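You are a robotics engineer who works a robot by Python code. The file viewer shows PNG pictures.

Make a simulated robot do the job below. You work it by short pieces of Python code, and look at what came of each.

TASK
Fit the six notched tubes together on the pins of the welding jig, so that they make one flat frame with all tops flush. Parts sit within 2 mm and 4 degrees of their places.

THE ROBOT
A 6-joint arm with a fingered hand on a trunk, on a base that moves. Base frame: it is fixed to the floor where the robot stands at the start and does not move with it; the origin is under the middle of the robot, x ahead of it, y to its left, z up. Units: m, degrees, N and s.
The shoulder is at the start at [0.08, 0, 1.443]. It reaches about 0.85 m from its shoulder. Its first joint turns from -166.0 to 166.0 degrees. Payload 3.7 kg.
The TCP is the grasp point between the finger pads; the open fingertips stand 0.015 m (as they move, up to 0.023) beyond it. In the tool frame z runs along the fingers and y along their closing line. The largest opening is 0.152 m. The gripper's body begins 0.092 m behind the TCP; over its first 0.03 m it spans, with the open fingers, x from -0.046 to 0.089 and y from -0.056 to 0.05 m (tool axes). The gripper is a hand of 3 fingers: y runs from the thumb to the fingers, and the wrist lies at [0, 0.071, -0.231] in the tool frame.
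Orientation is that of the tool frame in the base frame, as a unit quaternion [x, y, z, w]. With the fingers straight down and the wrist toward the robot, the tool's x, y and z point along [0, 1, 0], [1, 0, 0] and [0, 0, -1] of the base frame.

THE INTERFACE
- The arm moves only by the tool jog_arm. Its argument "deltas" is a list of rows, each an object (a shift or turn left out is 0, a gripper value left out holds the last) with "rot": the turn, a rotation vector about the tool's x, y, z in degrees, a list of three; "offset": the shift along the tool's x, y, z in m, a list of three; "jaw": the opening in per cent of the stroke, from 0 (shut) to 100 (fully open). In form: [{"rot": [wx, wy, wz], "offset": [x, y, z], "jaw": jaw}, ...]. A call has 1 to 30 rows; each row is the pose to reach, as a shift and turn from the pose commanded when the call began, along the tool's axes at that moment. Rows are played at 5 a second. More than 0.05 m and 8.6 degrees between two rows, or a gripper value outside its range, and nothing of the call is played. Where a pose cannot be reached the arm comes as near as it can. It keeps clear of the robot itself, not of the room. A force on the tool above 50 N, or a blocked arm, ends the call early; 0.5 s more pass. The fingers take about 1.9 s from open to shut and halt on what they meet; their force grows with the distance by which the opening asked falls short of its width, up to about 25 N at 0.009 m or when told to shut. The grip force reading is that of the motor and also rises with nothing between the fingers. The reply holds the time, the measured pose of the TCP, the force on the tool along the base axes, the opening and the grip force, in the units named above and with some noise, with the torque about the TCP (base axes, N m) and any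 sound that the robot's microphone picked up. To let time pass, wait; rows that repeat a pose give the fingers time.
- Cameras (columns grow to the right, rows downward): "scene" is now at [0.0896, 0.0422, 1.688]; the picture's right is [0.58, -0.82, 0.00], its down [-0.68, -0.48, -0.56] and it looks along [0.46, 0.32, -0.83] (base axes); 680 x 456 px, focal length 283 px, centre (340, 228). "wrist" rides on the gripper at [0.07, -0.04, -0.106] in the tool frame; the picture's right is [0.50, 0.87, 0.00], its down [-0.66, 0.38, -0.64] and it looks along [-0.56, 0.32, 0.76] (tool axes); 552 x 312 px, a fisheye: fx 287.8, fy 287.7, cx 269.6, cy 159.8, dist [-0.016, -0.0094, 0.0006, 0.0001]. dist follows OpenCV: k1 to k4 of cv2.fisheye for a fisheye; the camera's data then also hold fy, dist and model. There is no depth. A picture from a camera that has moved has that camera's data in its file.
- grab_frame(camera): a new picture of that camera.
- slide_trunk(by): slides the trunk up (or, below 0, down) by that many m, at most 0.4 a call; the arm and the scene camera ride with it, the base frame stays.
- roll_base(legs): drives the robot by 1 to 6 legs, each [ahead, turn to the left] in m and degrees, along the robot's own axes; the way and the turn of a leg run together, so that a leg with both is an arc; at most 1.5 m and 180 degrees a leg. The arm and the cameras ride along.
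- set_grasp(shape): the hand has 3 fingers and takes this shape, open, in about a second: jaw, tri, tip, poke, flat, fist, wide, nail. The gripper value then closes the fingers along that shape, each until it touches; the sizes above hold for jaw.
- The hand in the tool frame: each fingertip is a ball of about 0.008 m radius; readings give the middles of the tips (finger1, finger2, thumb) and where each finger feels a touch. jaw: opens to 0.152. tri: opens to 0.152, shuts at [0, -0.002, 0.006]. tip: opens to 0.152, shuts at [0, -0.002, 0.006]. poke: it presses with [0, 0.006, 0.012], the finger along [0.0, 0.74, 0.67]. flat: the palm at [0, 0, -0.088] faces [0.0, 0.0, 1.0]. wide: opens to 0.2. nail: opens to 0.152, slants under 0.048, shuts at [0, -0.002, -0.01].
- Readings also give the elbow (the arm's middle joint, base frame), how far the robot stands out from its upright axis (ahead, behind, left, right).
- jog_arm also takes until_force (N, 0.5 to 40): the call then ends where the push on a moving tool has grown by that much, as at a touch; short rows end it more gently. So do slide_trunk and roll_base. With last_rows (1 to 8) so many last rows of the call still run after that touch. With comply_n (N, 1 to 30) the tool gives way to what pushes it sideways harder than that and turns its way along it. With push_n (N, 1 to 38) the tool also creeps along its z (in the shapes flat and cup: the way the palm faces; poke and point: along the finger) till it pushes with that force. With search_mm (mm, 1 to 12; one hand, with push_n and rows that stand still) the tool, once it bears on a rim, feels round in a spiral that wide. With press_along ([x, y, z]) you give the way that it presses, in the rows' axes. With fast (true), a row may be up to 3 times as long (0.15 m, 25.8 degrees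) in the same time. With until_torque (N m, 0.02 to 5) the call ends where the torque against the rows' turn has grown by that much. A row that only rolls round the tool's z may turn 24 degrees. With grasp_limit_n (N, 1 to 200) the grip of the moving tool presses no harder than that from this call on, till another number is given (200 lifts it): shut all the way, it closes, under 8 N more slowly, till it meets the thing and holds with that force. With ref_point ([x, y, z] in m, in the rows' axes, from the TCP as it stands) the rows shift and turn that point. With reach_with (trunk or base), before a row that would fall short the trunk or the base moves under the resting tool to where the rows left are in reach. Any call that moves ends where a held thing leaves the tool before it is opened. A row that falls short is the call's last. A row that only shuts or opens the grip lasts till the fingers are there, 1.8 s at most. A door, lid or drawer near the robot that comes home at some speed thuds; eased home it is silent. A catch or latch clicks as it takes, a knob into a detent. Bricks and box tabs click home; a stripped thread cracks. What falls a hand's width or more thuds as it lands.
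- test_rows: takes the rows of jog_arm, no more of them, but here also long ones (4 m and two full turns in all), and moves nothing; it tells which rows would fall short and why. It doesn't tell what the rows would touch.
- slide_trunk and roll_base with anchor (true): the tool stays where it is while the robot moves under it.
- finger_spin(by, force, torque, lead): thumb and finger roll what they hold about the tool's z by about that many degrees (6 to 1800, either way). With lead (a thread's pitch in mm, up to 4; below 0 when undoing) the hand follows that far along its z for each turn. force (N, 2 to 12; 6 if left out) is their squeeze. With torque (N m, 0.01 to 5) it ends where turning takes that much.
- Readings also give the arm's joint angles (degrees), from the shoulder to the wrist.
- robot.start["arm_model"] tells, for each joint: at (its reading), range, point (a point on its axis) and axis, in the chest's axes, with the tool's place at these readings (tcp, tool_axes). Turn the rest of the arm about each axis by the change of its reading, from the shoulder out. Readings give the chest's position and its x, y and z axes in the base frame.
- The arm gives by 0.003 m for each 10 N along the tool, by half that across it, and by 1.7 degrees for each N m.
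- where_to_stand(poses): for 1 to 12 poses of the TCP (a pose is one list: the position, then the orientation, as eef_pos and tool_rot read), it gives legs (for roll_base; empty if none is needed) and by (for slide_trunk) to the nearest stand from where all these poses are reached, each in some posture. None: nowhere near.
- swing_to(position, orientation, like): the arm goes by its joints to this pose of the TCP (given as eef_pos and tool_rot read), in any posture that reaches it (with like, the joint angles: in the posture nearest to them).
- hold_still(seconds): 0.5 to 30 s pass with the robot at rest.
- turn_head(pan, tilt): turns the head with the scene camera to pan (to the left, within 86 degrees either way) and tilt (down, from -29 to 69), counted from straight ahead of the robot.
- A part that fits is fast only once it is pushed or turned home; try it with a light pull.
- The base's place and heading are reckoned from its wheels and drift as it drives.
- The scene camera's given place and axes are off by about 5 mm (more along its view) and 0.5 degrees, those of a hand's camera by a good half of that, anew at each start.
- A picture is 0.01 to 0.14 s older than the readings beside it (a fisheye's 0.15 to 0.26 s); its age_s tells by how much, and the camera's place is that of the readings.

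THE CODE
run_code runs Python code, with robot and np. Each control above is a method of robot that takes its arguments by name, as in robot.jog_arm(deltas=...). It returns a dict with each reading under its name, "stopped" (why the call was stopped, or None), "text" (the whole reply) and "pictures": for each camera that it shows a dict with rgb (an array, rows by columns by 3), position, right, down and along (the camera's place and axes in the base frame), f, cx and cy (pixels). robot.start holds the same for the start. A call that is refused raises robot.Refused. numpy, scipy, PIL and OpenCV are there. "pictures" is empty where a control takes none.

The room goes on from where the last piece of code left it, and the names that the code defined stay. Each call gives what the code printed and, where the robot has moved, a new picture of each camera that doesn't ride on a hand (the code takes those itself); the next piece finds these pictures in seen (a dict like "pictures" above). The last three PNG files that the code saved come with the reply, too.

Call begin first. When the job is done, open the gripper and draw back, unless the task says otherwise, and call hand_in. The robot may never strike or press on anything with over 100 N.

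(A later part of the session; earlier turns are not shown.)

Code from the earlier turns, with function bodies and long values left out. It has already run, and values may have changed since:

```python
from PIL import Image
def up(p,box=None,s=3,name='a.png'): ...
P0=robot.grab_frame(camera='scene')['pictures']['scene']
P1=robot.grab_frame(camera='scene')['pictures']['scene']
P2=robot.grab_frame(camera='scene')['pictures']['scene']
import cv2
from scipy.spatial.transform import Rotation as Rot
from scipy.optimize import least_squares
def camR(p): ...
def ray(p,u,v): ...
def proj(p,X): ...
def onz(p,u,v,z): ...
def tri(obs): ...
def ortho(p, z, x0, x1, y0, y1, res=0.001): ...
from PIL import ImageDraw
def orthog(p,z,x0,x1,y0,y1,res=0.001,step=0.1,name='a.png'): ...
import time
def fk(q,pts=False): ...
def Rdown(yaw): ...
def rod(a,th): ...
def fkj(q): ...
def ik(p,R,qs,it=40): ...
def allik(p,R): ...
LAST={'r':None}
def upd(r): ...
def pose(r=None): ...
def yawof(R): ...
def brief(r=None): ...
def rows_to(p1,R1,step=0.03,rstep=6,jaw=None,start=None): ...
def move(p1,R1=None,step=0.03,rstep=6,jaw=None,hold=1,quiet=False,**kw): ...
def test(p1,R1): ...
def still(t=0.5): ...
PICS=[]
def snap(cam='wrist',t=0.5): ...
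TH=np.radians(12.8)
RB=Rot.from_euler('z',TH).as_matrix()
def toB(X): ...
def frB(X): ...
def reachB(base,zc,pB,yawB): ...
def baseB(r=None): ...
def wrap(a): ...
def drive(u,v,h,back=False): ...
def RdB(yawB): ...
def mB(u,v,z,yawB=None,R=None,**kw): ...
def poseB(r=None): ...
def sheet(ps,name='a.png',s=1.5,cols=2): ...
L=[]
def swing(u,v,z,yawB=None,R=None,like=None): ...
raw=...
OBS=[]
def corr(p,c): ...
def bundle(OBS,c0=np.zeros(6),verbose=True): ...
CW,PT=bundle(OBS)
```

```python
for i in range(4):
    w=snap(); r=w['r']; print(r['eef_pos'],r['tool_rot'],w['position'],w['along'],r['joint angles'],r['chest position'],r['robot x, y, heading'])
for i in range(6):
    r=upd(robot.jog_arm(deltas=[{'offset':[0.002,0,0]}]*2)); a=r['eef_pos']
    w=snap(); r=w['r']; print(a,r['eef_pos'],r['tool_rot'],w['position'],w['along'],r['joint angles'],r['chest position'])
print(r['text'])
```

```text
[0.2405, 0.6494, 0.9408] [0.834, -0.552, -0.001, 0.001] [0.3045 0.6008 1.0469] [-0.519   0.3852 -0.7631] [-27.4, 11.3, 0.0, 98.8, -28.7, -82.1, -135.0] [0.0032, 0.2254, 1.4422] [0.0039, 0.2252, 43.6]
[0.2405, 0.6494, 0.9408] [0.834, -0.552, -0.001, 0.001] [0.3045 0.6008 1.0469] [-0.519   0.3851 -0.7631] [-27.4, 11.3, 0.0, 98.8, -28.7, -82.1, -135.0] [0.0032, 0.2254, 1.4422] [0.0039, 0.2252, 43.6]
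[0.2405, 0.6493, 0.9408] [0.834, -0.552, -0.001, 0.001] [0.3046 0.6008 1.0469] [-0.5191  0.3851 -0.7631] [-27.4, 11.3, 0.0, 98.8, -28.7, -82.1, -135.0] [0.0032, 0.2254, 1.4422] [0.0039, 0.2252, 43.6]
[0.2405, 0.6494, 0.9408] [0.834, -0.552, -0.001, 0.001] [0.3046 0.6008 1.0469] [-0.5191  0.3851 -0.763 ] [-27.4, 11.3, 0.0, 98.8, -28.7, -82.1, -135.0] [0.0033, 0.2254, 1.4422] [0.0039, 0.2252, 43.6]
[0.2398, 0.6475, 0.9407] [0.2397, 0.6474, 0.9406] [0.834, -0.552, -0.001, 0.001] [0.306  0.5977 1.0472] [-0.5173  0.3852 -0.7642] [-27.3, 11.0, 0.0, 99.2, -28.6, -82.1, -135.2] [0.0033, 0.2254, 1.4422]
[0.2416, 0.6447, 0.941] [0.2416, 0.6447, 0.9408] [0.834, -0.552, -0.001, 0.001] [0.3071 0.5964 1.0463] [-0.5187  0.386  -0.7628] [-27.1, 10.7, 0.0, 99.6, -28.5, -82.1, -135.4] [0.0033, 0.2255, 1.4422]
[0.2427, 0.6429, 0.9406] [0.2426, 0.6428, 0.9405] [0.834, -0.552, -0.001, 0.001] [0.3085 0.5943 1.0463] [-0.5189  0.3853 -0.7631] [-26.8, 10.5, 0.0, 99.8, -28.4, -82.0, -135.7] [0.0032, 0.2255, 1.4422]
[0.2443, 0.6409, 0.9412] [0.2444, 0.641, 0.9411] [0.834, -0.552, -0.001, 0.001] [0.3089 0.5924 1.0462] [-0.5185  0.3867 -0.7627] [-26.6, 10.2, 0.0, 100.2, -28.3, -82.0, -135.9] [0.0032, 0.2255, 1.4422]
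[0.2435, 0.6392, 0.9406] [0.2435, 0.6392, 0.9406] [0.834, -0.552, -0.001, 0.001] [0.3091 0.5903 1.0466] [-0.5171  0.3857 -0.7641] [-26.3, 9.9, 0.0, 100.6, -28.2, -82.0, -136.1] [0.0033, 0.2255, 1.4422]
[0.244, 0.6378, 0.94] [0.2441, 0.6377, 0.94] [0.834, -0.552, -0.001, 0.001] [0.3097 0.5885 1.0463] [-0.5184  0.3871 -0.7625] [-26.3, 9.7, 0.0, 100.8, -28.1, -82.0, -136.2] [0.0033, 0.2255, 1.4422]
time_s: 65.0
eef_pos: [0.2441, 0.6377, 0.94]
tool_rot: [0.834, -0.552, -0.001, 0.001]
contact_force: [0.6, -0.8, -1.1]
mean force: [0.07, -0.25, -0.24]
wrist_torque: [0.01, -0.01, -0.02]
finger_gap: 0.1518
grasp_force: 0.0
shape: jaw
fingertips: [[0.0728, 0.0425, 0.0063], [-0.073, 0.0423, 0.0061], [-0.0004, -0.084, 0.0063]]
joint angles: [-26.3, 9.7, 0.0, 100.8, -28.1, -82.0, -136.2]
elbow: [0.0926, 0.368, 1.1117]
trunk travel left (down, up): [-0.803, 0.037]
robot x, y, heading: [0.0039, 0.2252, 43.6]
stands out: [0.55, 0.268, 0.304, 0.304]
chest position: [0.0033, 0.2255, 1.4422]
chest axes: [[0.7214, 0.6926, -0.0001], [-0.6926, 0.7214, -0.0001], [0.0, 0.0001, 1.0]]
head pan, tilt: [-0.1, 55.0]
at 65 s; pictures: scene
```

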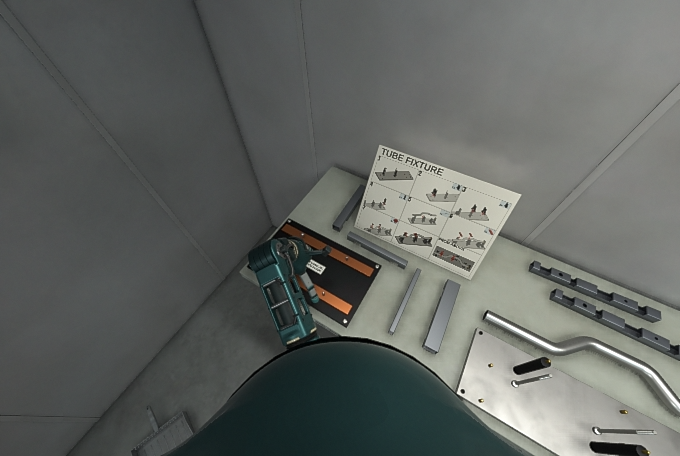

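```python
def chest(r): return np.array(r['chest position']),np.array(r['chest axes']).T
def fkpose(r):
    c,A=chest(r); p,R,_=fkj(np.array(r['joint angles'])); return c+A@p,A@R
for p in PICS:
    if p['cam']=='wrist':
        a,R=fkpose(p['r']); print(p['id'],((a-p['tcp'])*1000).round(1),np.degrees(Rot.from_matrix(R@p['Rt'].T).as_rotvec()).round(2))
def tiltR(yawB,rv): return RdB(yawB)@Rot.from_rotvec(np.radians(rv)).as_matrix()
L=[]
for (u,v,z,R) in [(0.45,0.56,0.99,tiltR(180,[15,28,0])),(0.45,0.55,0.95,tiltR(180,[0,30,0])),(0.44,0.52,0.96,tiltR(175,[25,0,0])),(0.44,0.52,0.97,tiltR(175,[-22,10,0]))]:
    t=test(frB([u,v,z]),R); print(t[:200])
    if t.startswith('every row'):
        mB(u,v,z,R=R); L.append(snap())
sheet(L)
```

```text
0 [-0.3 -0.3 -1. ] [ 0.03 -0.09 -0.01]
1 [-0.2 -0.2  0.2] [-0.12  0.14  0.09]
4 [0.7 1.  1.1] [-0.03 -0.11  0.03]
5 [-0.7 -0.9 -0.5] [-0.06 -0.03 -0.11]
6 [-0.2  0.  -1.3] [-0.11 -0.01  0.01]
7 [0.3 0.2 0.2] [-0.07 -0.02  0.02]
8 [ 0.1  0.1 -0.2] [ 0.03  0.01 -0.01]
9 [-0.6  0.6 -0.5] [-0.04  0.03  0.06]
10 [ 0.2 -0.4 -0.3] [-0.03  0.05  0.05]
11 [ 0.3 -1.2  0.7] [ 0.02  0.03 -0.1 ]
12 [-0.6 -0.5 -0.4] [-0.07  0.07 -0.18]
13 [-0.7 -1.1 -0.4] [-0.02 -0.01  0.04]
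14 [-0.3 -0.5 -0.4] [0.1  0.12 0.03]
15 [ 0.1 -0.8 -0.2] [0.04 0.11 0.07]
16 [ 0.1 -0.8 -0.2] [0.05 0.1  0.07]
17 [ 0.1 -0.8 -0.2] [0.05 0.1  0.07]
18 [ 0.  -0.7 -0.2] [0.05 0.1  0.07]
19 [ 0.1 -0.8 -0.2] [0.05 0.1  0.07]
20 [ 0.9 -0.6 -0.1] [0.06 0.11 0.16]
21 [-0.5  0.  -0.4] [0.06 0.11 0.15]
22 [-0.1 -0.  -0.4] [-0.01  0.08  0.15]
23 [-1.3 -0.3 -1.1] [-0.    0.09  0.14]
24 [ 0.8 -1.  -0.7] [0.   0.09 0.03]
25 [-0.5 -0.6 -0.5] [-0.02  0.16  0.14]
every row is in reach
fingertips at the last pose, as now bent (base frame): [[0.289, 0.568, 1.009], [0.269, 0.695, 0.941], [0.396, 0.666, 1.006]]
p [0.3165 0.6461 0.9897] yaw -163.2 z [ 0.347 -0.393 -0.852] F [0.4, 0.1, 0.7] T [-0.03, -0.01, 0.01] gap 0.1518 gf 0.0 q [-32.2, 26.9, 0.0, 74.0, -60.0, -90.4, -134.4] stop None
every row is in reach
fingertips at the last pose, as now bent (base frame): [[0.29, 0.562, 0.982], [0.263, 0.685, 0.909], [0.399, 0.651, 0.945]]
p [0.3149 0.6345 0.9507] yaw -167.5 z [ 0.111 -0.49  -0.864] F [0.2, 0.5, -0.4] T [-0.04, -0.02, -0.01] gap 0.1518 gf 0.0 q [-26.7, 33.5, 0.0, 57.8, -48.6, -90.1, -133.8] stop None
every row is in reach
fingertips at the last pose, as now bent (base frame): [[0.29, 0.529, 0.937], [0.27, 0.673, 0.937], [0.394, 0.617, 0.99]]
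p [0.3166 0.6049 0.9596] yaw -172.1 z [ 0.414  0.056 -0.908] F [0.2, -0.4, 0.0] T [0.02, 0.04, 0.01] gap 0.1518 gf 0.1 q [-28.6, 3.2, 0.0, 102.1, -57.8, -74.8, -115.5] stop None
every row is in reach
fingertips at the last pose, as now bent (base frame): [[0.284, 0.53, 0.993], [0.26, 0.671, 0.968], [0.388, 0.612, 0.934]]
p [0.3129 0.6048 0.9701] yaw -174.1 z [-0.34  -0.218 -0.915] F [0.9, -0.1, 0.5] T [0.0, 0.01, -0.01] gap 0.1518 gf 0.1 q [-10.3, 28.4, 0.0, 79.6, -19.8, -100.7, -142.1] stop None
at 75 s; pictures: scene, a.png
```

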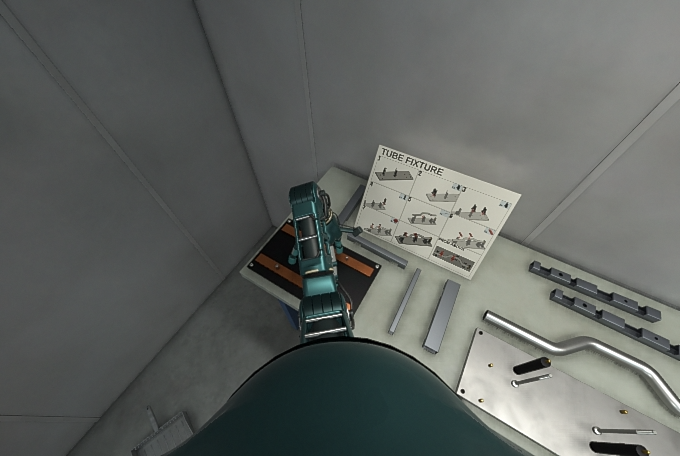

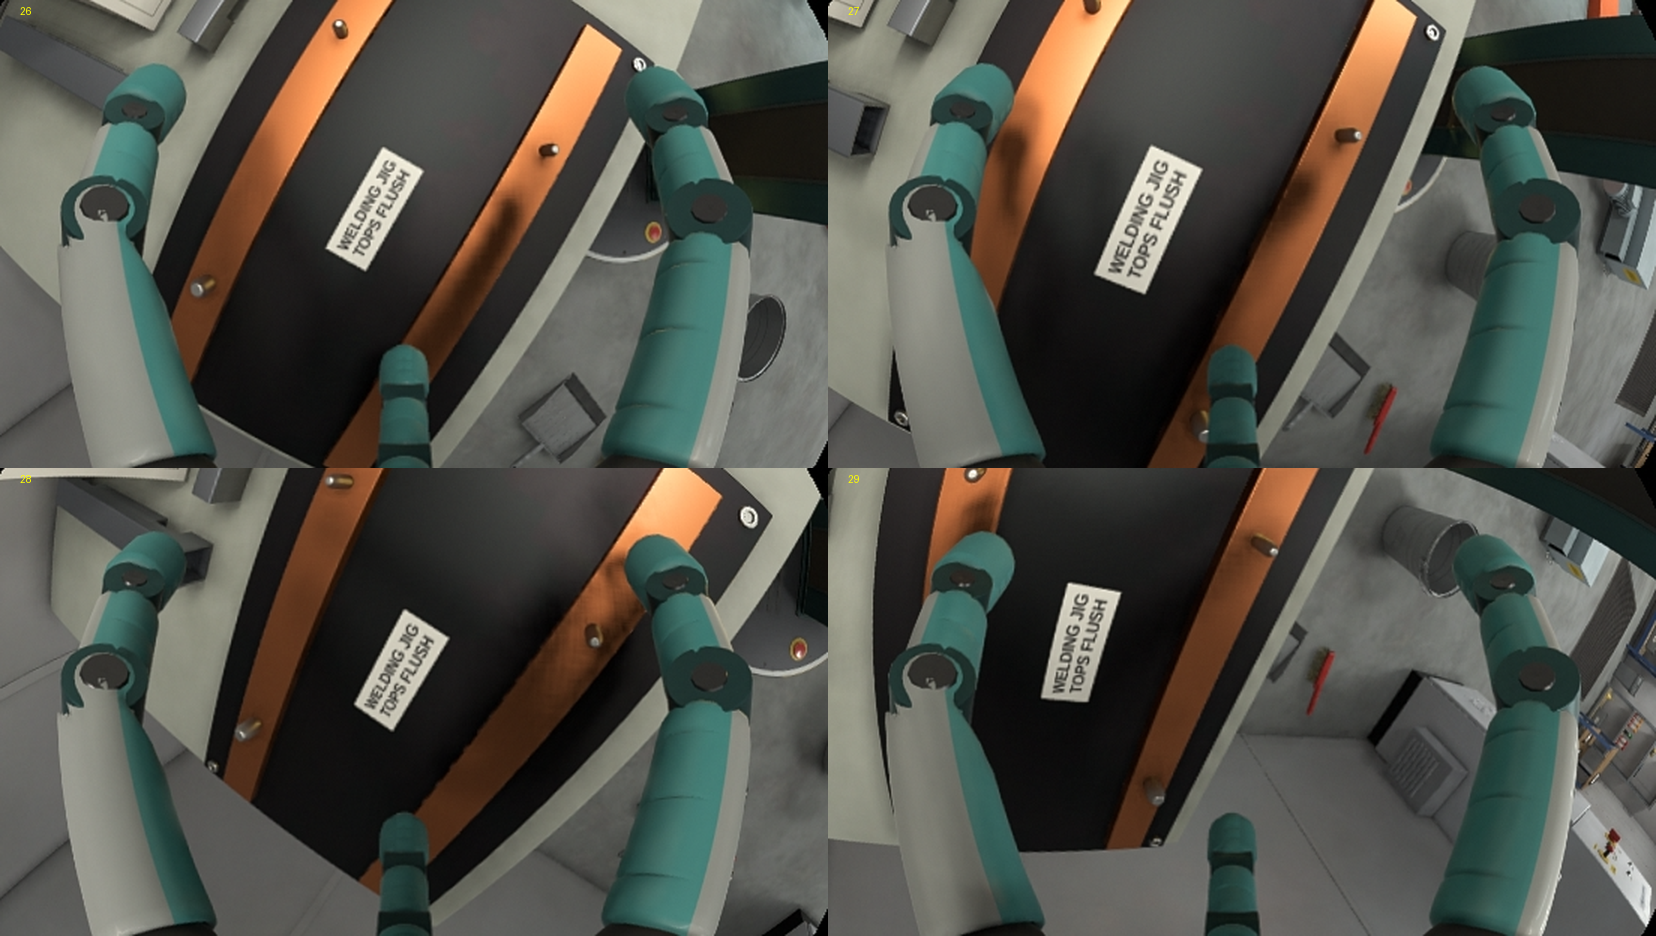

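```python
ws=[p for p in PICS if p['cam']=='wrist']
RC0=Rot.from_matrix([p['Rt'].T@camR(p) for p in ws]).mean().as_matrix(); TC0=np.array([0.07,-0.04,-0.106])
def orth(M): U,_,V=np.linalg.svd(M); return U@V
def fuse(p):
    R1=orth(camR(p))@RC0.T; p1=p['position']-R1@TC0; p2,R2=p['tcp'],p['Rt']; p3,R3=fkpose(p['r']); p3=p3+[0.0001,0.0003,0.0003]
    return (p1+p2+p3)/3,Rot.from_matrix([R1,R2,orth(R3)]).mean().as_matrix()
def camfrom(tp,tR,mount,p=None):
    R=tR@RC0@Rot.from_rotvec(mount[3:6]).as_matrix()
    q=dict(p if p is not None else ws[0]); q['position']=tp+tR@(TC0+mount[:3]); q['right'],q['down'],q['along']=R.T; q['tp']=tp;q['tR']=tR
    return q
raw2={26:dict(Lfr=(383,147),Lnr=(424,171),Lnl=(366,271),Lfl=(325,250),Snr=(639,64),Pfr=(343,34),Pnr=(554,150),Pfl=(197,290)),
27:dict(Lfr=(1152,145),Lnr=(1203,168),Lnl=(1144,294),Lfl=(1094,275),Snr=(1432,33),Pnr=(1356,135),Sfl=(901,418)),
28:dict(Lfr=(405,609),Lnr=(450,637),Lnl=(391,731),Lfl=(354,707),Snr=(749,516),Pfr=(331,481),Pnr=(593,642),Pfl=(240,736),Sfl=(212,768)),
29:dict(Lfr=(1069,583),Lnr=(1122,592),Lnl=(1087,702),Lfl=(1041,699),Pnr=(1274,551),Pnl=(1157,798),Snl=(1157,843))}
for i,d in raw2.items():
    k=i-26
    for n,(X,Y) in d.items(): OBS.append([i,n,(X-(k%2)*828+.5)/1.5-.5,(Y-(k//2)*468+.5)/1.5-.5])
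def bundle2(OBS):
    names=sorted({o[1] for o in OBS}); ids=sorted({o[0] for o in OBS}); X0=[PT[n] for n in names]; F={i:fuse(PICS[i]) for i in ids}; N=6+3*len(names)
    def f(x):
        cs={}
        for k,i in enumerate(ids):
            d=x[N+6*k:N+6*k+6]; cs[i]=camfrom(F[i][0]+d[:3],Rot.from_rotvec(d[3:]).as_matrix()@F[i][1],x[:6])
        r=np.concatenate([proj(cs[i],x[6+3*names.index(n):9+3*names.index(n)])-[u,v] for i,n,u,v in OBS])/0.45
        return np.r_[r,(x[N:].reshape(-1,6)/np.array([.0005]*3+[.0012]*3)).ravel(),x[:3]/0.004]
    s=least_squares(f,np.r_[np.zeros(6),np.ravel(X0),np.zeros(6*len(ids))],loss='soft_l1',f_scale=1.5,x_scale=0.001)
    print('mount',(s.x[:3]*1000).round(2),np.degrees(s.x[3:6]).round(2),'rms',np.sqrt((s.fun[:2*len(OBS)]**2).mean())*.45)
    print('sd',np.sqrt(np.diag(np.linalg.inv(s.jac.T@s.jac)))[:6]*1000)
    for k,i in enumerate(ids): d=s.x[N+6*k:N+6*k+6]; print(i,(d[:3]*1000).round(1),np.degrees(d[3:]).round(2))
    return s.x[:6],{n:s.x[6+3*k:9+3*k] for k,n in enumerate(names)}
MOUNT,PT=bundle2(OBS)
for n,X in PT.items(): print(n,(toB(X)*1000).round(1))
```

```text
mount [-1.1  -0.23  1.61] [ 0.21  0.21 -0.18] rms 0.6123910555980205
sd [0.41325975 0.40811041 0.74086963 1.32357826 1.54685321 1.41561889]
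4 [ 0.5 -0.2 -0.1] [-0.02 -0.03 -0.  ]
5 [-1.6  0.3  0.3] [-0.    0.04 -0.01]
6 [0.  0.1 0.1] [-0.02  0.02 -0.01]
7 [-0.1  0.1 -0.1] [-0.01  0.01 -0.05]
8 [0.1 0.  0.3] [-0.01  0.   -0.02]
9 [-0.1 -0.1 -0.1] [ 0.   -0.01  0.02]
10 [ 0.3 -0.5 -0. ] [ 0.01 -0.01  0.02]
11 [-0.  -0.  -0.1] [-0.   -0.01  0.01]
12 [-0.1  0.1  0.1] [-0.    0.01 -0.  ]
13 [-0.5  0.3 -0.6] [-0.    0.02  0.02]
14 [-0.4  0.1 -0.3] [ 0.07 -0.02  0.03]
15 [-0.  -0.2  0.4] [ 0.03 -0.01  0.02]
26 [ 0.1 -0.2  0.7] [-0.02 -0.01 -0.02]
27 [ 0.4  0.3 -0.1] [-0.02 -0.01  0.03]
28 [ 0.2 -0.2 -0.3] [-0.03 -0.01 -0.04]
29 [ 0.4 -0.2 -0.3] [-0.01 -0.01 -0.01]
Lfl [475.2 607.8 863.6]
Lfr [475.3 537.2 863.4]
Lnl [447.4 607.6 863.3]
Lnr [447.3 536.8 863. ]
Pfl [530.9 664.5 889.6]
Pfr [531.3 489.8 887.8]
Pnl [391.2 664.7 889.8]
Pnr [391.3 489.2 889.7]
Sfl [564.5 751.2 864.5]
Sfr [564.9 394.4 865.3]
Snl [357.5 750.2 865.1]
Snr [358.3 393.7 865.1]
at 75 s; pictures: none, as the robot has not moved
```

```python
from scipy.ndimage import map_coordinates, gaussian_filter, gaussian_filter1d
def cal(p):
    tp,tR=fuse(p); return camfrom(tp,tR,MOUNT,p)
def T2(x,y,z,yaw,rx=0,ry=0):
    R=RB@Rot.from_euler('ZYX',[yaw,ry,rx],degrees=True).as_matrix(); t=RB@np.array([x,y,z])/1000
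    return lambda P: (np.asarray(P,float)/1000)@R.T+t
def draw(p,segs,s=3,box=None,pts=None,col=(0,255,0),gain=1.0):
    rgb=p['rgb']
    if gain!=1: rgb=(255*np.clip(rgb/255.,0,1)**(1/gain)).astype(np.uint8)
    box=box or (0,0,rgb.shape[1],rgb.shape[0])
    im=Image.fromarray(rgb).crop(box); im=im.resize((int(im.width*s),int(im.height*s)),Image.BICUBIC); d=ImageDraw.Draw(im)
    for a,b in segs:
        uv=(proj(p,np.linspace(a,b,16))+.5-box[:2])*s-.5
        d.line([tuple(x) for x in uv],fill=col,width=1)
    if pts is not None:
        for u in pts:
            x,y=(np.asarray(u)+.5-box[:2])*s-.5; d.ellipse([x-1,y-1,x+1,y+1],fill=(255,0,0))
    return im
def circ(c,r,n=16):
    a=np.linspace(0,2*np.pi,n+1); P=np.array(c)+np.c_[r*np.cos(a),r*np.sin(a),0*a]; return [(P[i],P[i+1]) for i in range(n)]
def rect(x0,x1,y0,y1,z):
    P=[(x0,y0,z),(x1,y0,z),(x1,y1,z),(x0,y1,z)]; return [(P[i],P[(i+1)%4]) for i in range(4)]
# finger mask for the open hand
st=np.array([p['rgb'] for p in PICS if p['cam']=='wrist'],float)
MOPEN=np.zeros((312,552),np.uint8)
for poly in [[(98,40),(118,44),(127,62),(110,95),(107,125),(100,160),(128,230),(148,300),(148,312),(60,312),(42,230),(36,160),(42,122),(54,112),(68,66),(82,46)],[(415,55),(430,42),(452,44),(473,70),(490,118),(504,135),(502,200),(485,312),(398,312),(405,275),(438,165),(440,130),(432,100),(415,72)],[(252,240),(262,228),(278,228),(288,240),(292,312),(248,312)]]:
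    cv2.fillPoly(MOPEN,[np.array(poly,np.int32)],1)
MOPEN=cv2.dilate(MOPEN,np.ones((5,5),np.uint8))
def edges(p,segs,rng_=3,sp=4,mask=None,thr=5):
    img=p.get('_f')
    if img is None: img=p['_f']=np.sqrt(p['rgb'].astype(float)*255)*0.5+p['rgb']*0.5
    H,W=img.shape[:2]; out=[]; ss=np.arange(-rng_-1.5,rng_+1.51,0.25)
    for k,(a,b) in enumerate(segs):
        a=np.array(a);b=np.array(b); uv=proj(p,np.linspace(a,b,9)); Lp=np.linalg.norm(np.diff(uv,axis=0),axis=1).sum()
        n=int(min(Lp/sp,80))
        if n<1: continue
        ts=(np.arange(n)+.5)/n; X=a+np.outer(ts,b-a); U=proj(p,X); D=proj(p,X+(b-a)*1e-3)-U; D/=np.linalg.norm(D,axis=1,keepdims=True)+1e-12; Nn=np.c_[-D[:,1],D[:,0]]
        for t,u,d,nn in zip(ts,U,D,Nn):
            if not(3<u[0]<W-4 and 3<u[1]<H-4): continue
            if mask is not None and mask[int(u[1]),int(u[0])]: continue
            G=u+ss[:,None,None]*nn+np.array([-1,0,1.])[None,:,None]*d
            pr=np.stack([map_coordinates(img[...,c],[G[...,1],G[...,0]],order=1,mode='nearest').mean(1) for c in range(3)],-1)
            g=np.linalg.norm(gaussian_filter1d(pr,2,axis=0,order=1,mode='nearest'),axis=1)*4/1.73
            w=g*np.exp(-.5*(ss/(rng_*1.2))**2); j=6+np.argmax(w[6:-6])
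            while 1<j<len(g)-2 and max(g[j-1],g[j+1])>g[j]: j+=1 if g[j+1]>g[j-1] else -1
            if g[j]<thr or abs(ss[j])>rng_: continue
            o=ss[j]+.25*0.5*(g[j-1]-g[j+1])/(g[j-1]-2*g[j]+g[j+1]-1e-9)
            out.append((k,t,*(u+o*nn),*nn,g[j]))
    return np.array(out).reshape(-1,7)
def efit(model,x0,prior=None,rngs=(4,2.5,1.5),verbose=True,fs=0.4,**kw):
    # model(x) -> list of (cam, segs, mask)
    x=np.array(x0,float)
    for rg in rngs:
        E=[edges(c,s,rg,mask=m,**kw) for c,s,m in model(x)]
        def f(y):
            r=[]
            for (c,s,m),e in zip(model(y),E):
                if not len(e): continue
                S=np.array(s); k=e[:,0].astype(int); X=S[k,0]+e[:,1:2]*(S[k,1]-S[k,0])
                r.append(((proj(c,X)-e[:,2:4])*e[:,4:6]).sum(1))
            if prior is not None: r.append((y-np.array(x0))/np.array(prior)*0.4)
            return np.concatenate(r)
        s=least_squares(f,x,loss='soft_l1' if rg>2 else 'cauchy',f_scale=fs,diff_step=None,x_scale=1.0,max_nfev=25); x=s.x
    n=sum(len(e) for e in E); sd=np.sqrt(np.diag(np.linalg.pinv(s.jac.T@s.jac)))*0.5
    if verbose: print('n',n,'mad %.2f'%np.median(np.abs(s.fun[:n])),'x',x[:14].round(2),'sd',sd[:14].round(2))
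    return x,E
JIG=np.array([461.2,572.3,863.4,0.0])
def jigsegs(J,hw=14,zs=6,y0=-170,y1=170,pins=True):
    T=T2(*J); S=rect(-14,14,-35,35,0)+rect(70-hw,70+hw,y0,y1,zs)+rect(-70-hw,-70+hw,y0,y1,zs)+rect(-115,115,-190,190,0)
    if pins:
        for x in (-70,70):
            for y,r in ((92.4,5),(-82.6,3.5)): S+=circ((x,y,zs),r)+circ((x,y,26),r*.6)
    return [(T(a),T(b)) for a,b in S]
sheet([draw(cal(PICS[i]),jigsegs(JIG),s=3) for i in (8,27)],s=1,cols=1)
```

```text
at 75 s; pictures: a.png
```

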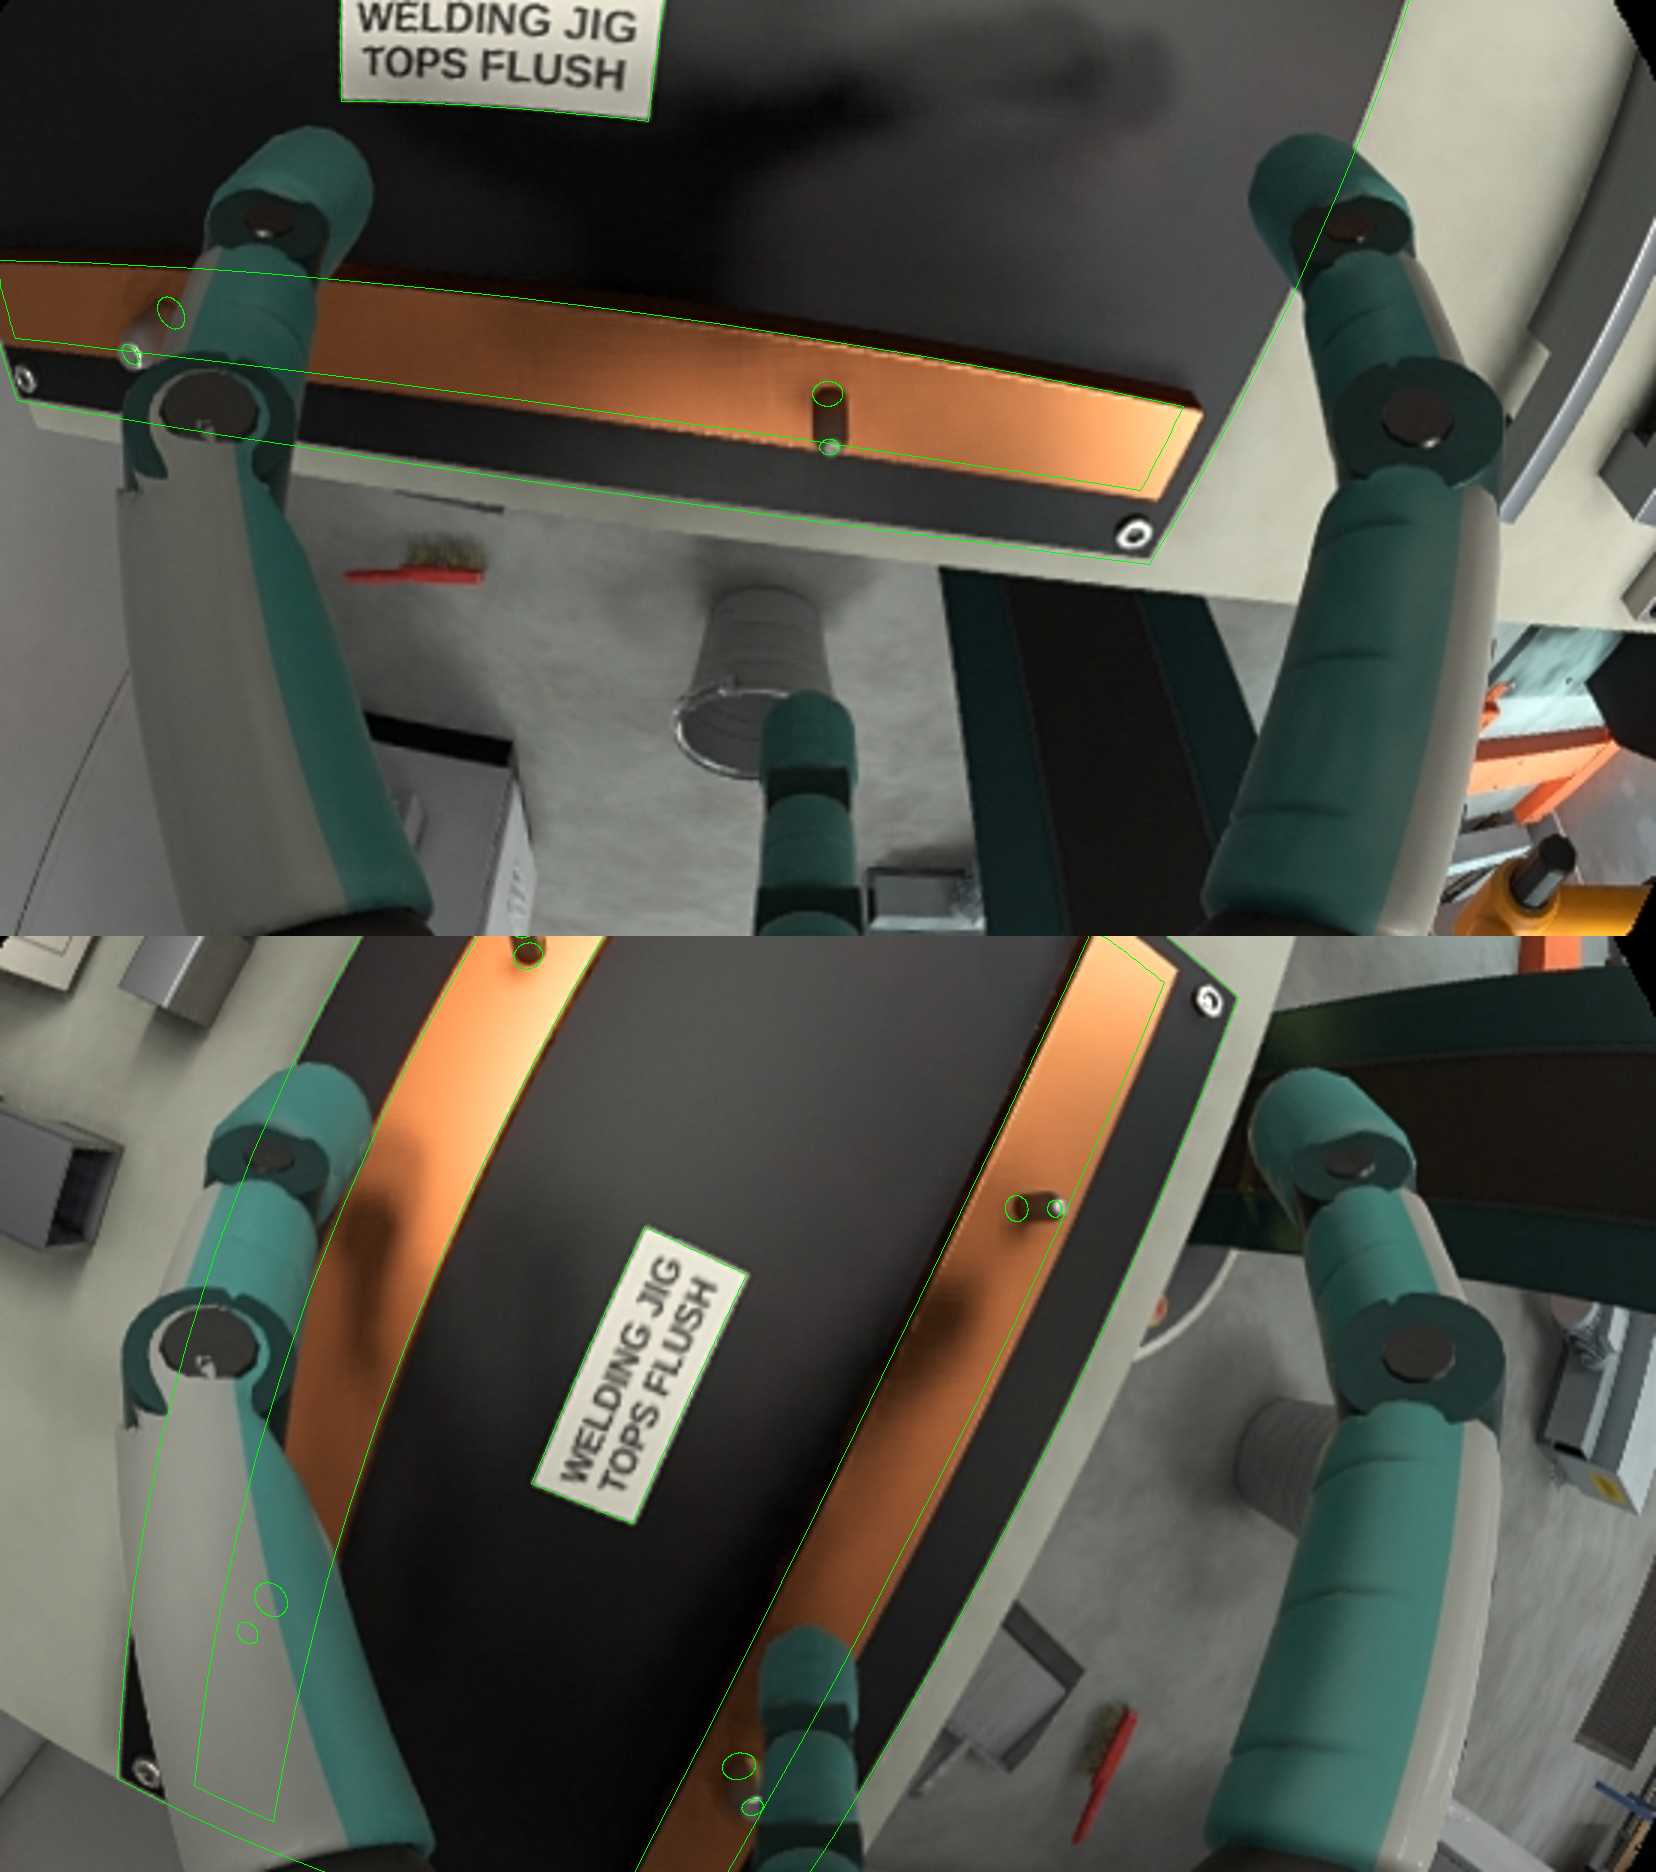

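```python
ids=[4,5,6,7,8,9,12,13,14,15,26,27,28,29]; FU={i:fuse(PICS[i]) for i in ids}
for i in ids: PICS[i]['_f']=np.sqrt(PICS[i]['rgb'].astype(float)*255)*0.5+PICS[i]['rgb']*0.5
def jig_e(g):
    hw,zs,hl,px,py,lx,ly,rx=g
    return rect(-lx,lx,-ly,ly,0)+rect(rx-hw,rx+hw,-hl,hl,zs)+rect(-rx-hw,-rx+hw,-hl,hl,zs)+rect(-px,px,-py,py,0)
def mdl(x):
    T=T2(*x[:4]); S=T(np.array(jig_e(x[4:12]))); mt=MOUNT+np.r_[x[12:15]/1000,np.radians(x[15:18])]
    return [(camfrom(FU[i][0]+x[18+6*k:21+6*k]/1000,Rot.from_rotvec(np.radians(x[21+6*k:24+6*k])).as_matrix()@FU[i][1],mt,PICS[i]),S,MOPEN) for k,i in enumerate(ids)]
x0=np.r_[JIG,15,6,175,115,190,14,35,70,np.zeros(6+6*len(ids))]
pr=np.r_[[50]*12,[1]*3,[.2]*3,([.12]*3+[.02]*3)*len(ids)]
t=time.time(); XJ,E=efit(mdl,x0,pr,rngs=(3,1.5)); print(time.time()-t,XJ[12:18].round(2)); print(XJ[18:].reshape(-1,6).round(2))
```

```text
n 5594 mad 0.14 x [ 4.6174e+02  5.7278e+02  8.6285e+02 -5.0000e-02  1.4970e+01  9.5600e+00
  1.7509e+02  1.1451e+02  1.8967e+02  1.4350e+01  3.5380e+01  7.0220e+01
  5.7000e-01 -2.3000e-01] sd [0.17 0.14 0.39 0.06 0.02 0.05 0.22 0.14 0.23 0.03 0.06 0.09 0.19 0.19]
17.66878342628479 [ 0.57 -0.23 -0.26 -0.15 -0.08  0.08]
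[[ 1.13  0.01 -0.78 -0.01  0.    0.01]
 [-0.1   0.52  0.65 -0.    0.01 -0.05]
 [ 0.96  0.02  0.18  0.01 -0.01 -0.02]
 [ 0.37 -0.02 -0.01  0.07  0.01 -0.15]
 [ 0.01  0.01  0.09  0.    0.06 -0.02]
 [-0.38 -0.65 -1.04  0.01  0.08 -0.  ]
 [-0.12  0.05  0.39  0.02  0.01 -0.02]
 [-1.01  1.32 -0.15 -0.08 -0.    0.05]
 [ 0.03  0.37 -0.83 -0.01  0.22  0.  ]
 [ 0.01 -0.1   0.37  0.   -0.12  0.06]
 [-0.04 -0.01  0.7  -0.01  0.   -0.05]
 [ 0.45  0.44 -0.37 -0.02  0.01  0.01]
 [ 0.06 -0.02 -0.1   0.01 -0.14  0.03]
 [ 0.7  -0.19 -0.01 -0.    0.25  0.  ]]
at 75 s; pictures: none, as the robot has not moved
```

```python
MOUNT=MOUNT+np.r_[XJ[12:15]/1000,np.radians(XJ[15:18])]; XJ[12:18]=0
JIG=XJ[:4].copy(); GJ=XJ[4:12].copy()
cams={i:c for i,(c,s,m) in zip(ids,mdl(XJ))}
TJ=T2(*JIG)
def toJ(X,J=None):
    J=JIG if J is None else J
    return (toB(X)*1000-J[:3])@Rot.from_euler('z',J[3],degrees=True).as_matrix()
for n in ['Pfl','Pfr','Pnl','Pnr']:
    X,e=tri([(cams[i],u,v) for i,m,u,v in OBS if m==n]); print(n,toJ(X).round(2),np.abs(e).max())
ims=[]
for i,x,y,r in [(5,70,92,6),(14,70,92,6),(15,-70,92,6),(4,-70,92,6),(8,-70,-83,4),(9,70,-83,4),(7,-70,-83,4),(13,70,-83,4)]:
    c=cams[i]; u,v=proj(c,TJ([x,y,18])).astype(int)
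    S=[(TJ(a),TJ(b)) for a,b in circ((x,y,9.8),r)+circ((x,y,26),r-2)]
    ims.append(draw(c,S,s=9,box=(u-22,v-22,u+22,v+22),gain=1.3))
sheet(ims,s=1,cols=4)
```

```text
Pfl [69.64 91.92 27.09] 1.3
Pfr [ 69.43 -82.38  25.01] 5.1
Pnl [-70.29  92.17  27.16] 1.1
Pnr [-70.53 -83.24  26.81] 1.7
at 75 s; pictures: a.png
```

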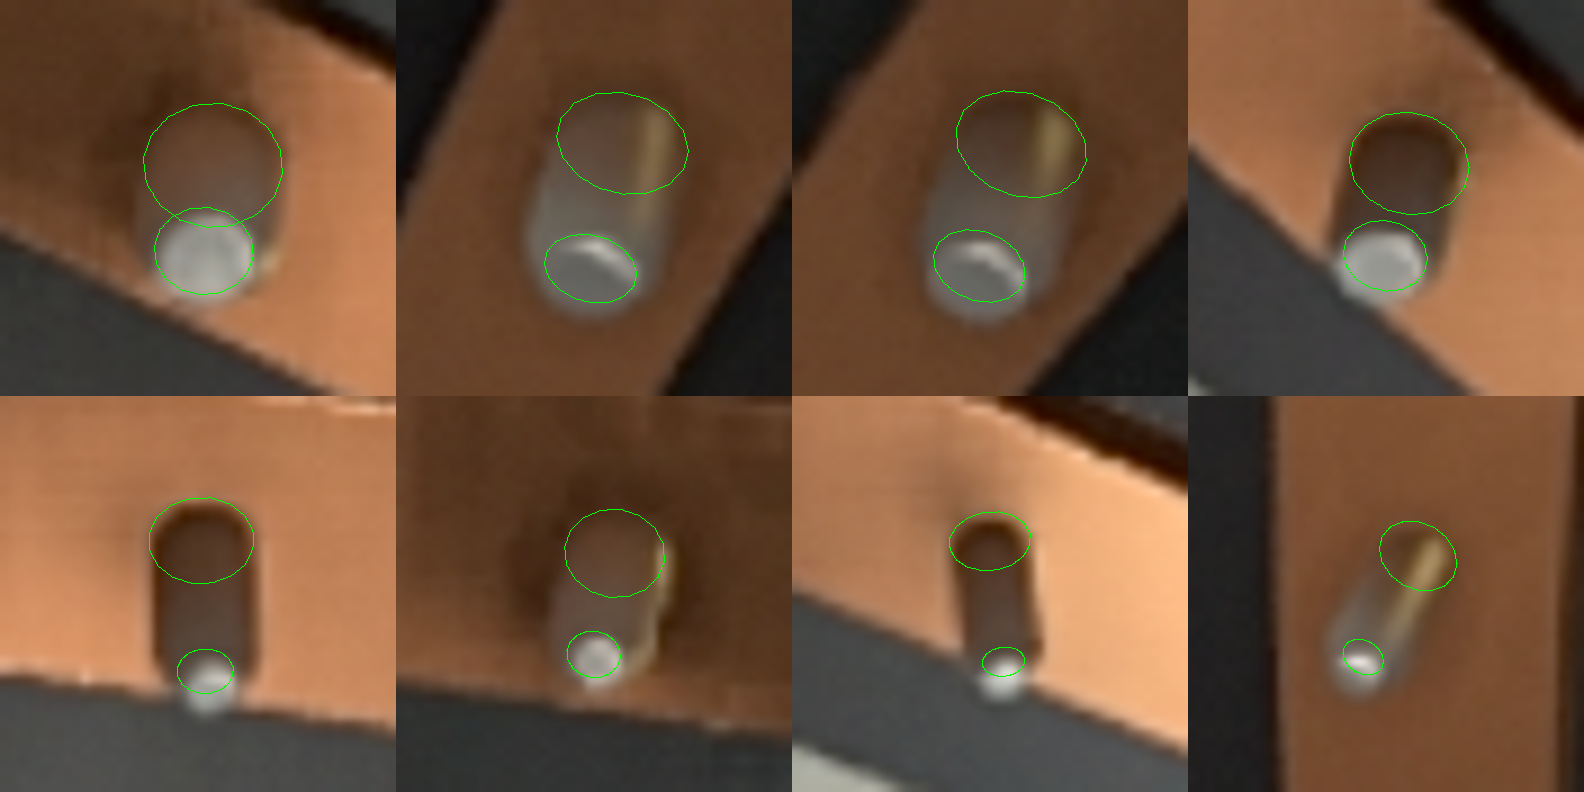

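```python
for nm,o in dict(post1=[(P0,775/2.4,690/2.4),(P1,370/2,773/2),(P2,1082/2,860/2),(PICS[3],548,362)],post2=[(P0,953/2.4,714/2.4),(P1,533/2,673/2)],rod=[(P0,946/2.4,677/2.4),(P1,511/2,653/2)],brk=[(P0,1190/2.4,552/2.4),(P1,622/2,451/2)],hole=[(P0,828/2.4,554/2.4),(P1,360/2,622/2),(P2,1261/2,833/2),(PICS[3],587,307)]).items():
    X,e=tri(o); print(nm,toB(X).round(3),np.abs(e).max())
mB(0.33,0.42,1.07,180)
print(LAST['r']['elbow'],LAST['r']['stands out'])
```

```text
post1 [ 0.475 -0.059  1.01 ] 1.7
post2 [ 0.39  -0.237  1.027] 1.4
rod [ 0.419 -0.236  1.054] 1.9
brk [ 0.544 -0.624  1.009] 1.8
hole [ 0.738 -0.182  0.904] 4.5
p [0.228  0.4842 1.0716] yaw -167.1 z [-0.006 -0.001 -1.   ] F [-0.3, 0.4, -0.5] T [-0.02, -0.03, 0.0] gap 0.1518 gf 0.0 q [-18.1, 0.4, 0.0, 146.6, -31.9, -114.6, -152.9] stop None
[0.0801, 0.3141, 1.1008] [0.425, 0.268, 0.304, 0.304]
at 77 s; pictures: scene
```

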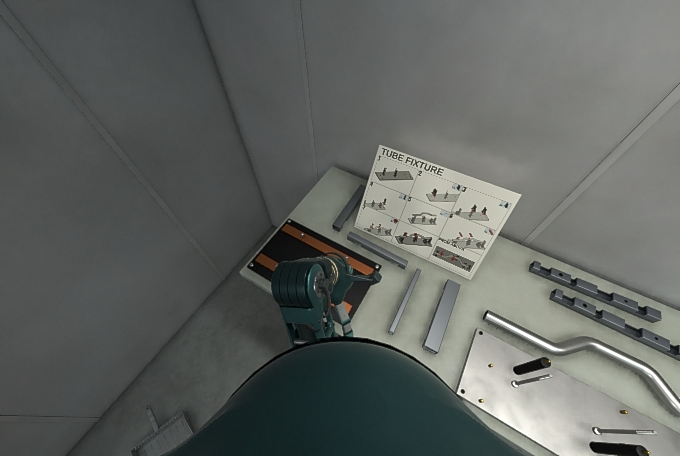

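```python
mB(0.45,0.48,1.09,185)
r=upd(robot.slide_trunk(by=0.035)); brief(r); print(r['trunk travel left (down, up)'],r['elbow'],r['stands out'])
drive(0.02,-0.33,-25)
upd(robot.turn_head(pan=40,tilt=50))
w=snap('scene'); up(w,s=2.4,name='c.png'); print(w['id'],poseB())
```

```text
p [0.3335 0.5651 1.089 ] yaw -162.6 z [ 0.004 -0.001 -1.   ] F [-0.1, 0.1, 0.2] T [0.03, -0.02, 0.01] gap 0.1518 gf 0.0 q [-8.6, 19.5, 0.0, 123.0, -22.7, -106.6, -158.8] stop None
p [0.3316 0.5679 1.1236] yaw -162.6 z [ 0.004 -0.001 -1.   ] F [0.1, 1.0, -0.1] T [-0.03, 0.03, 0.01] gap 0.1518 gf 0.1 q [-8.7, 19.4, 0.0, 123.3, -22.9, -106.7, -158.7] stop None
[-0.838, 0.002] [0.1502, 0.396, 1.1674] [0.561, 0.268, 0.304, 0.304]
[[0.0, -124.314], [0.55, 0.0], [0.0, 68.514]] -> [ 1.30e-02 -3.28e-01 -2.56e+01] None
30 [  0.45041245  -0.51672926   1.1231     128.27960637]
at 93 s; pictures: scene, c.png
```

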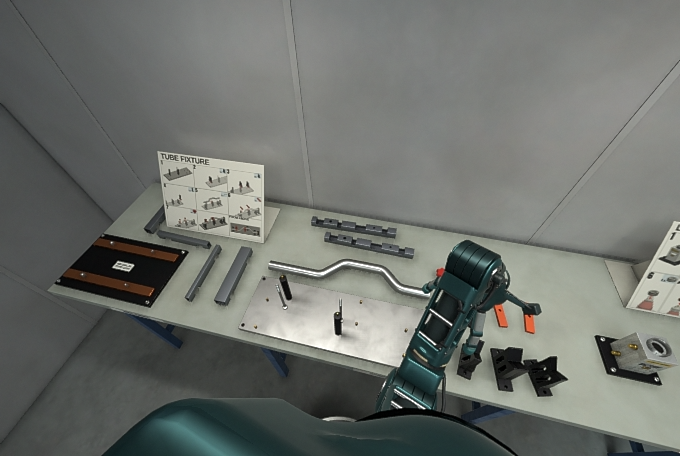

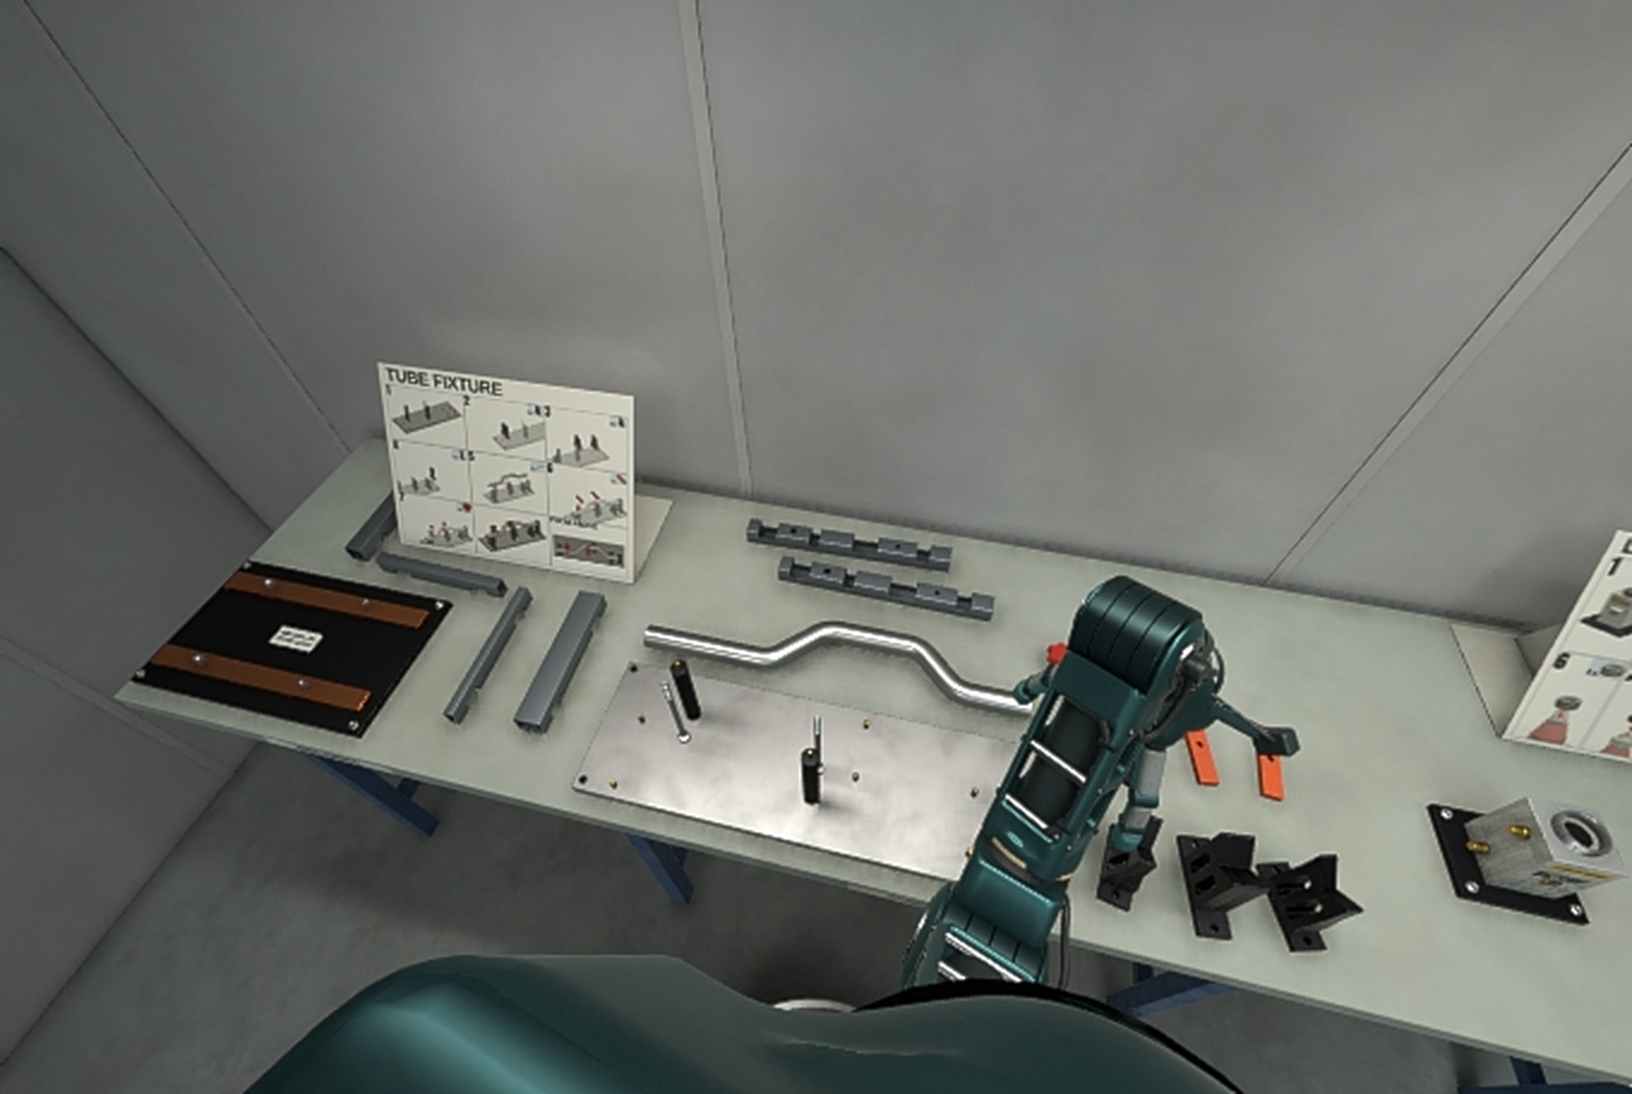

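```python
S3=PICS[30]
for nm,o in dict(post1=[(P0,775/2.4,690/2.4),(PICS[3],548,362),(S3,679/2.4,664/2.4)],post2=[(P0,953/2.4,714/2.4),(S3,809/2.4,752/2.4)],rod=[(P0,946/2.4,677/2.4),(S3,817/2.4,718/2.4)],hole=[(P0,828/2.4,554/2.4),(PICS[3],587,307),(S3,827/2.4,571/2.4)],h2=[(P0,939/2.4,537/2.4),(S3,938/2.4,592/2.4)],h3=[(P0,773/2.4,528/2.4),(S3,794/2.4,530/2.4)],h4=[(P0,878/2.4,508/2.4),(S3,899/2.4,546/2.4)]).items():
    X,e=tri(o); print(nm,toB(X).round(3),np.abs(e).max())
print('leg',toB(onz(S3,685/2.4,900/2.4,0)).round(3),toB(onz(S3,1112/2.4,1010/2.4,0)).round(3))
drive(0.27,-0.45,15)
upd(robot.turn_head(pan=25,tilt=55))
w=snap('scene'); up(w,s=2.4,name='c.png'); print(w['id'],poseB())
```

```text
post1 [ 0.478 -0.059  1.013] 2.6
post2 [ 0.403 -0.24   1.027] 3.2
rod [ 0.436 -0.241  1.047] 2.7
hole [ 0.736 -0.181  0.913] 2.1
h2 [ 0.719 -0.349  0.935] 2.7
h3 [ 0.799 -0.112  0.921] 1.7
h4 [ 0.801 -0.279  0.926] 2.0
leg [0.421 0.069 0.   ] [ 0.445 -0.885  0.   ]
[[0.285, 0.0], [0.0, 40.353]] -> [ 0.276 -0.453 14.9  ] None
31 [  0.72902368  -0.31186413   1.1231     169.06276322]
at 99 s; pictures: scene, c.png
```

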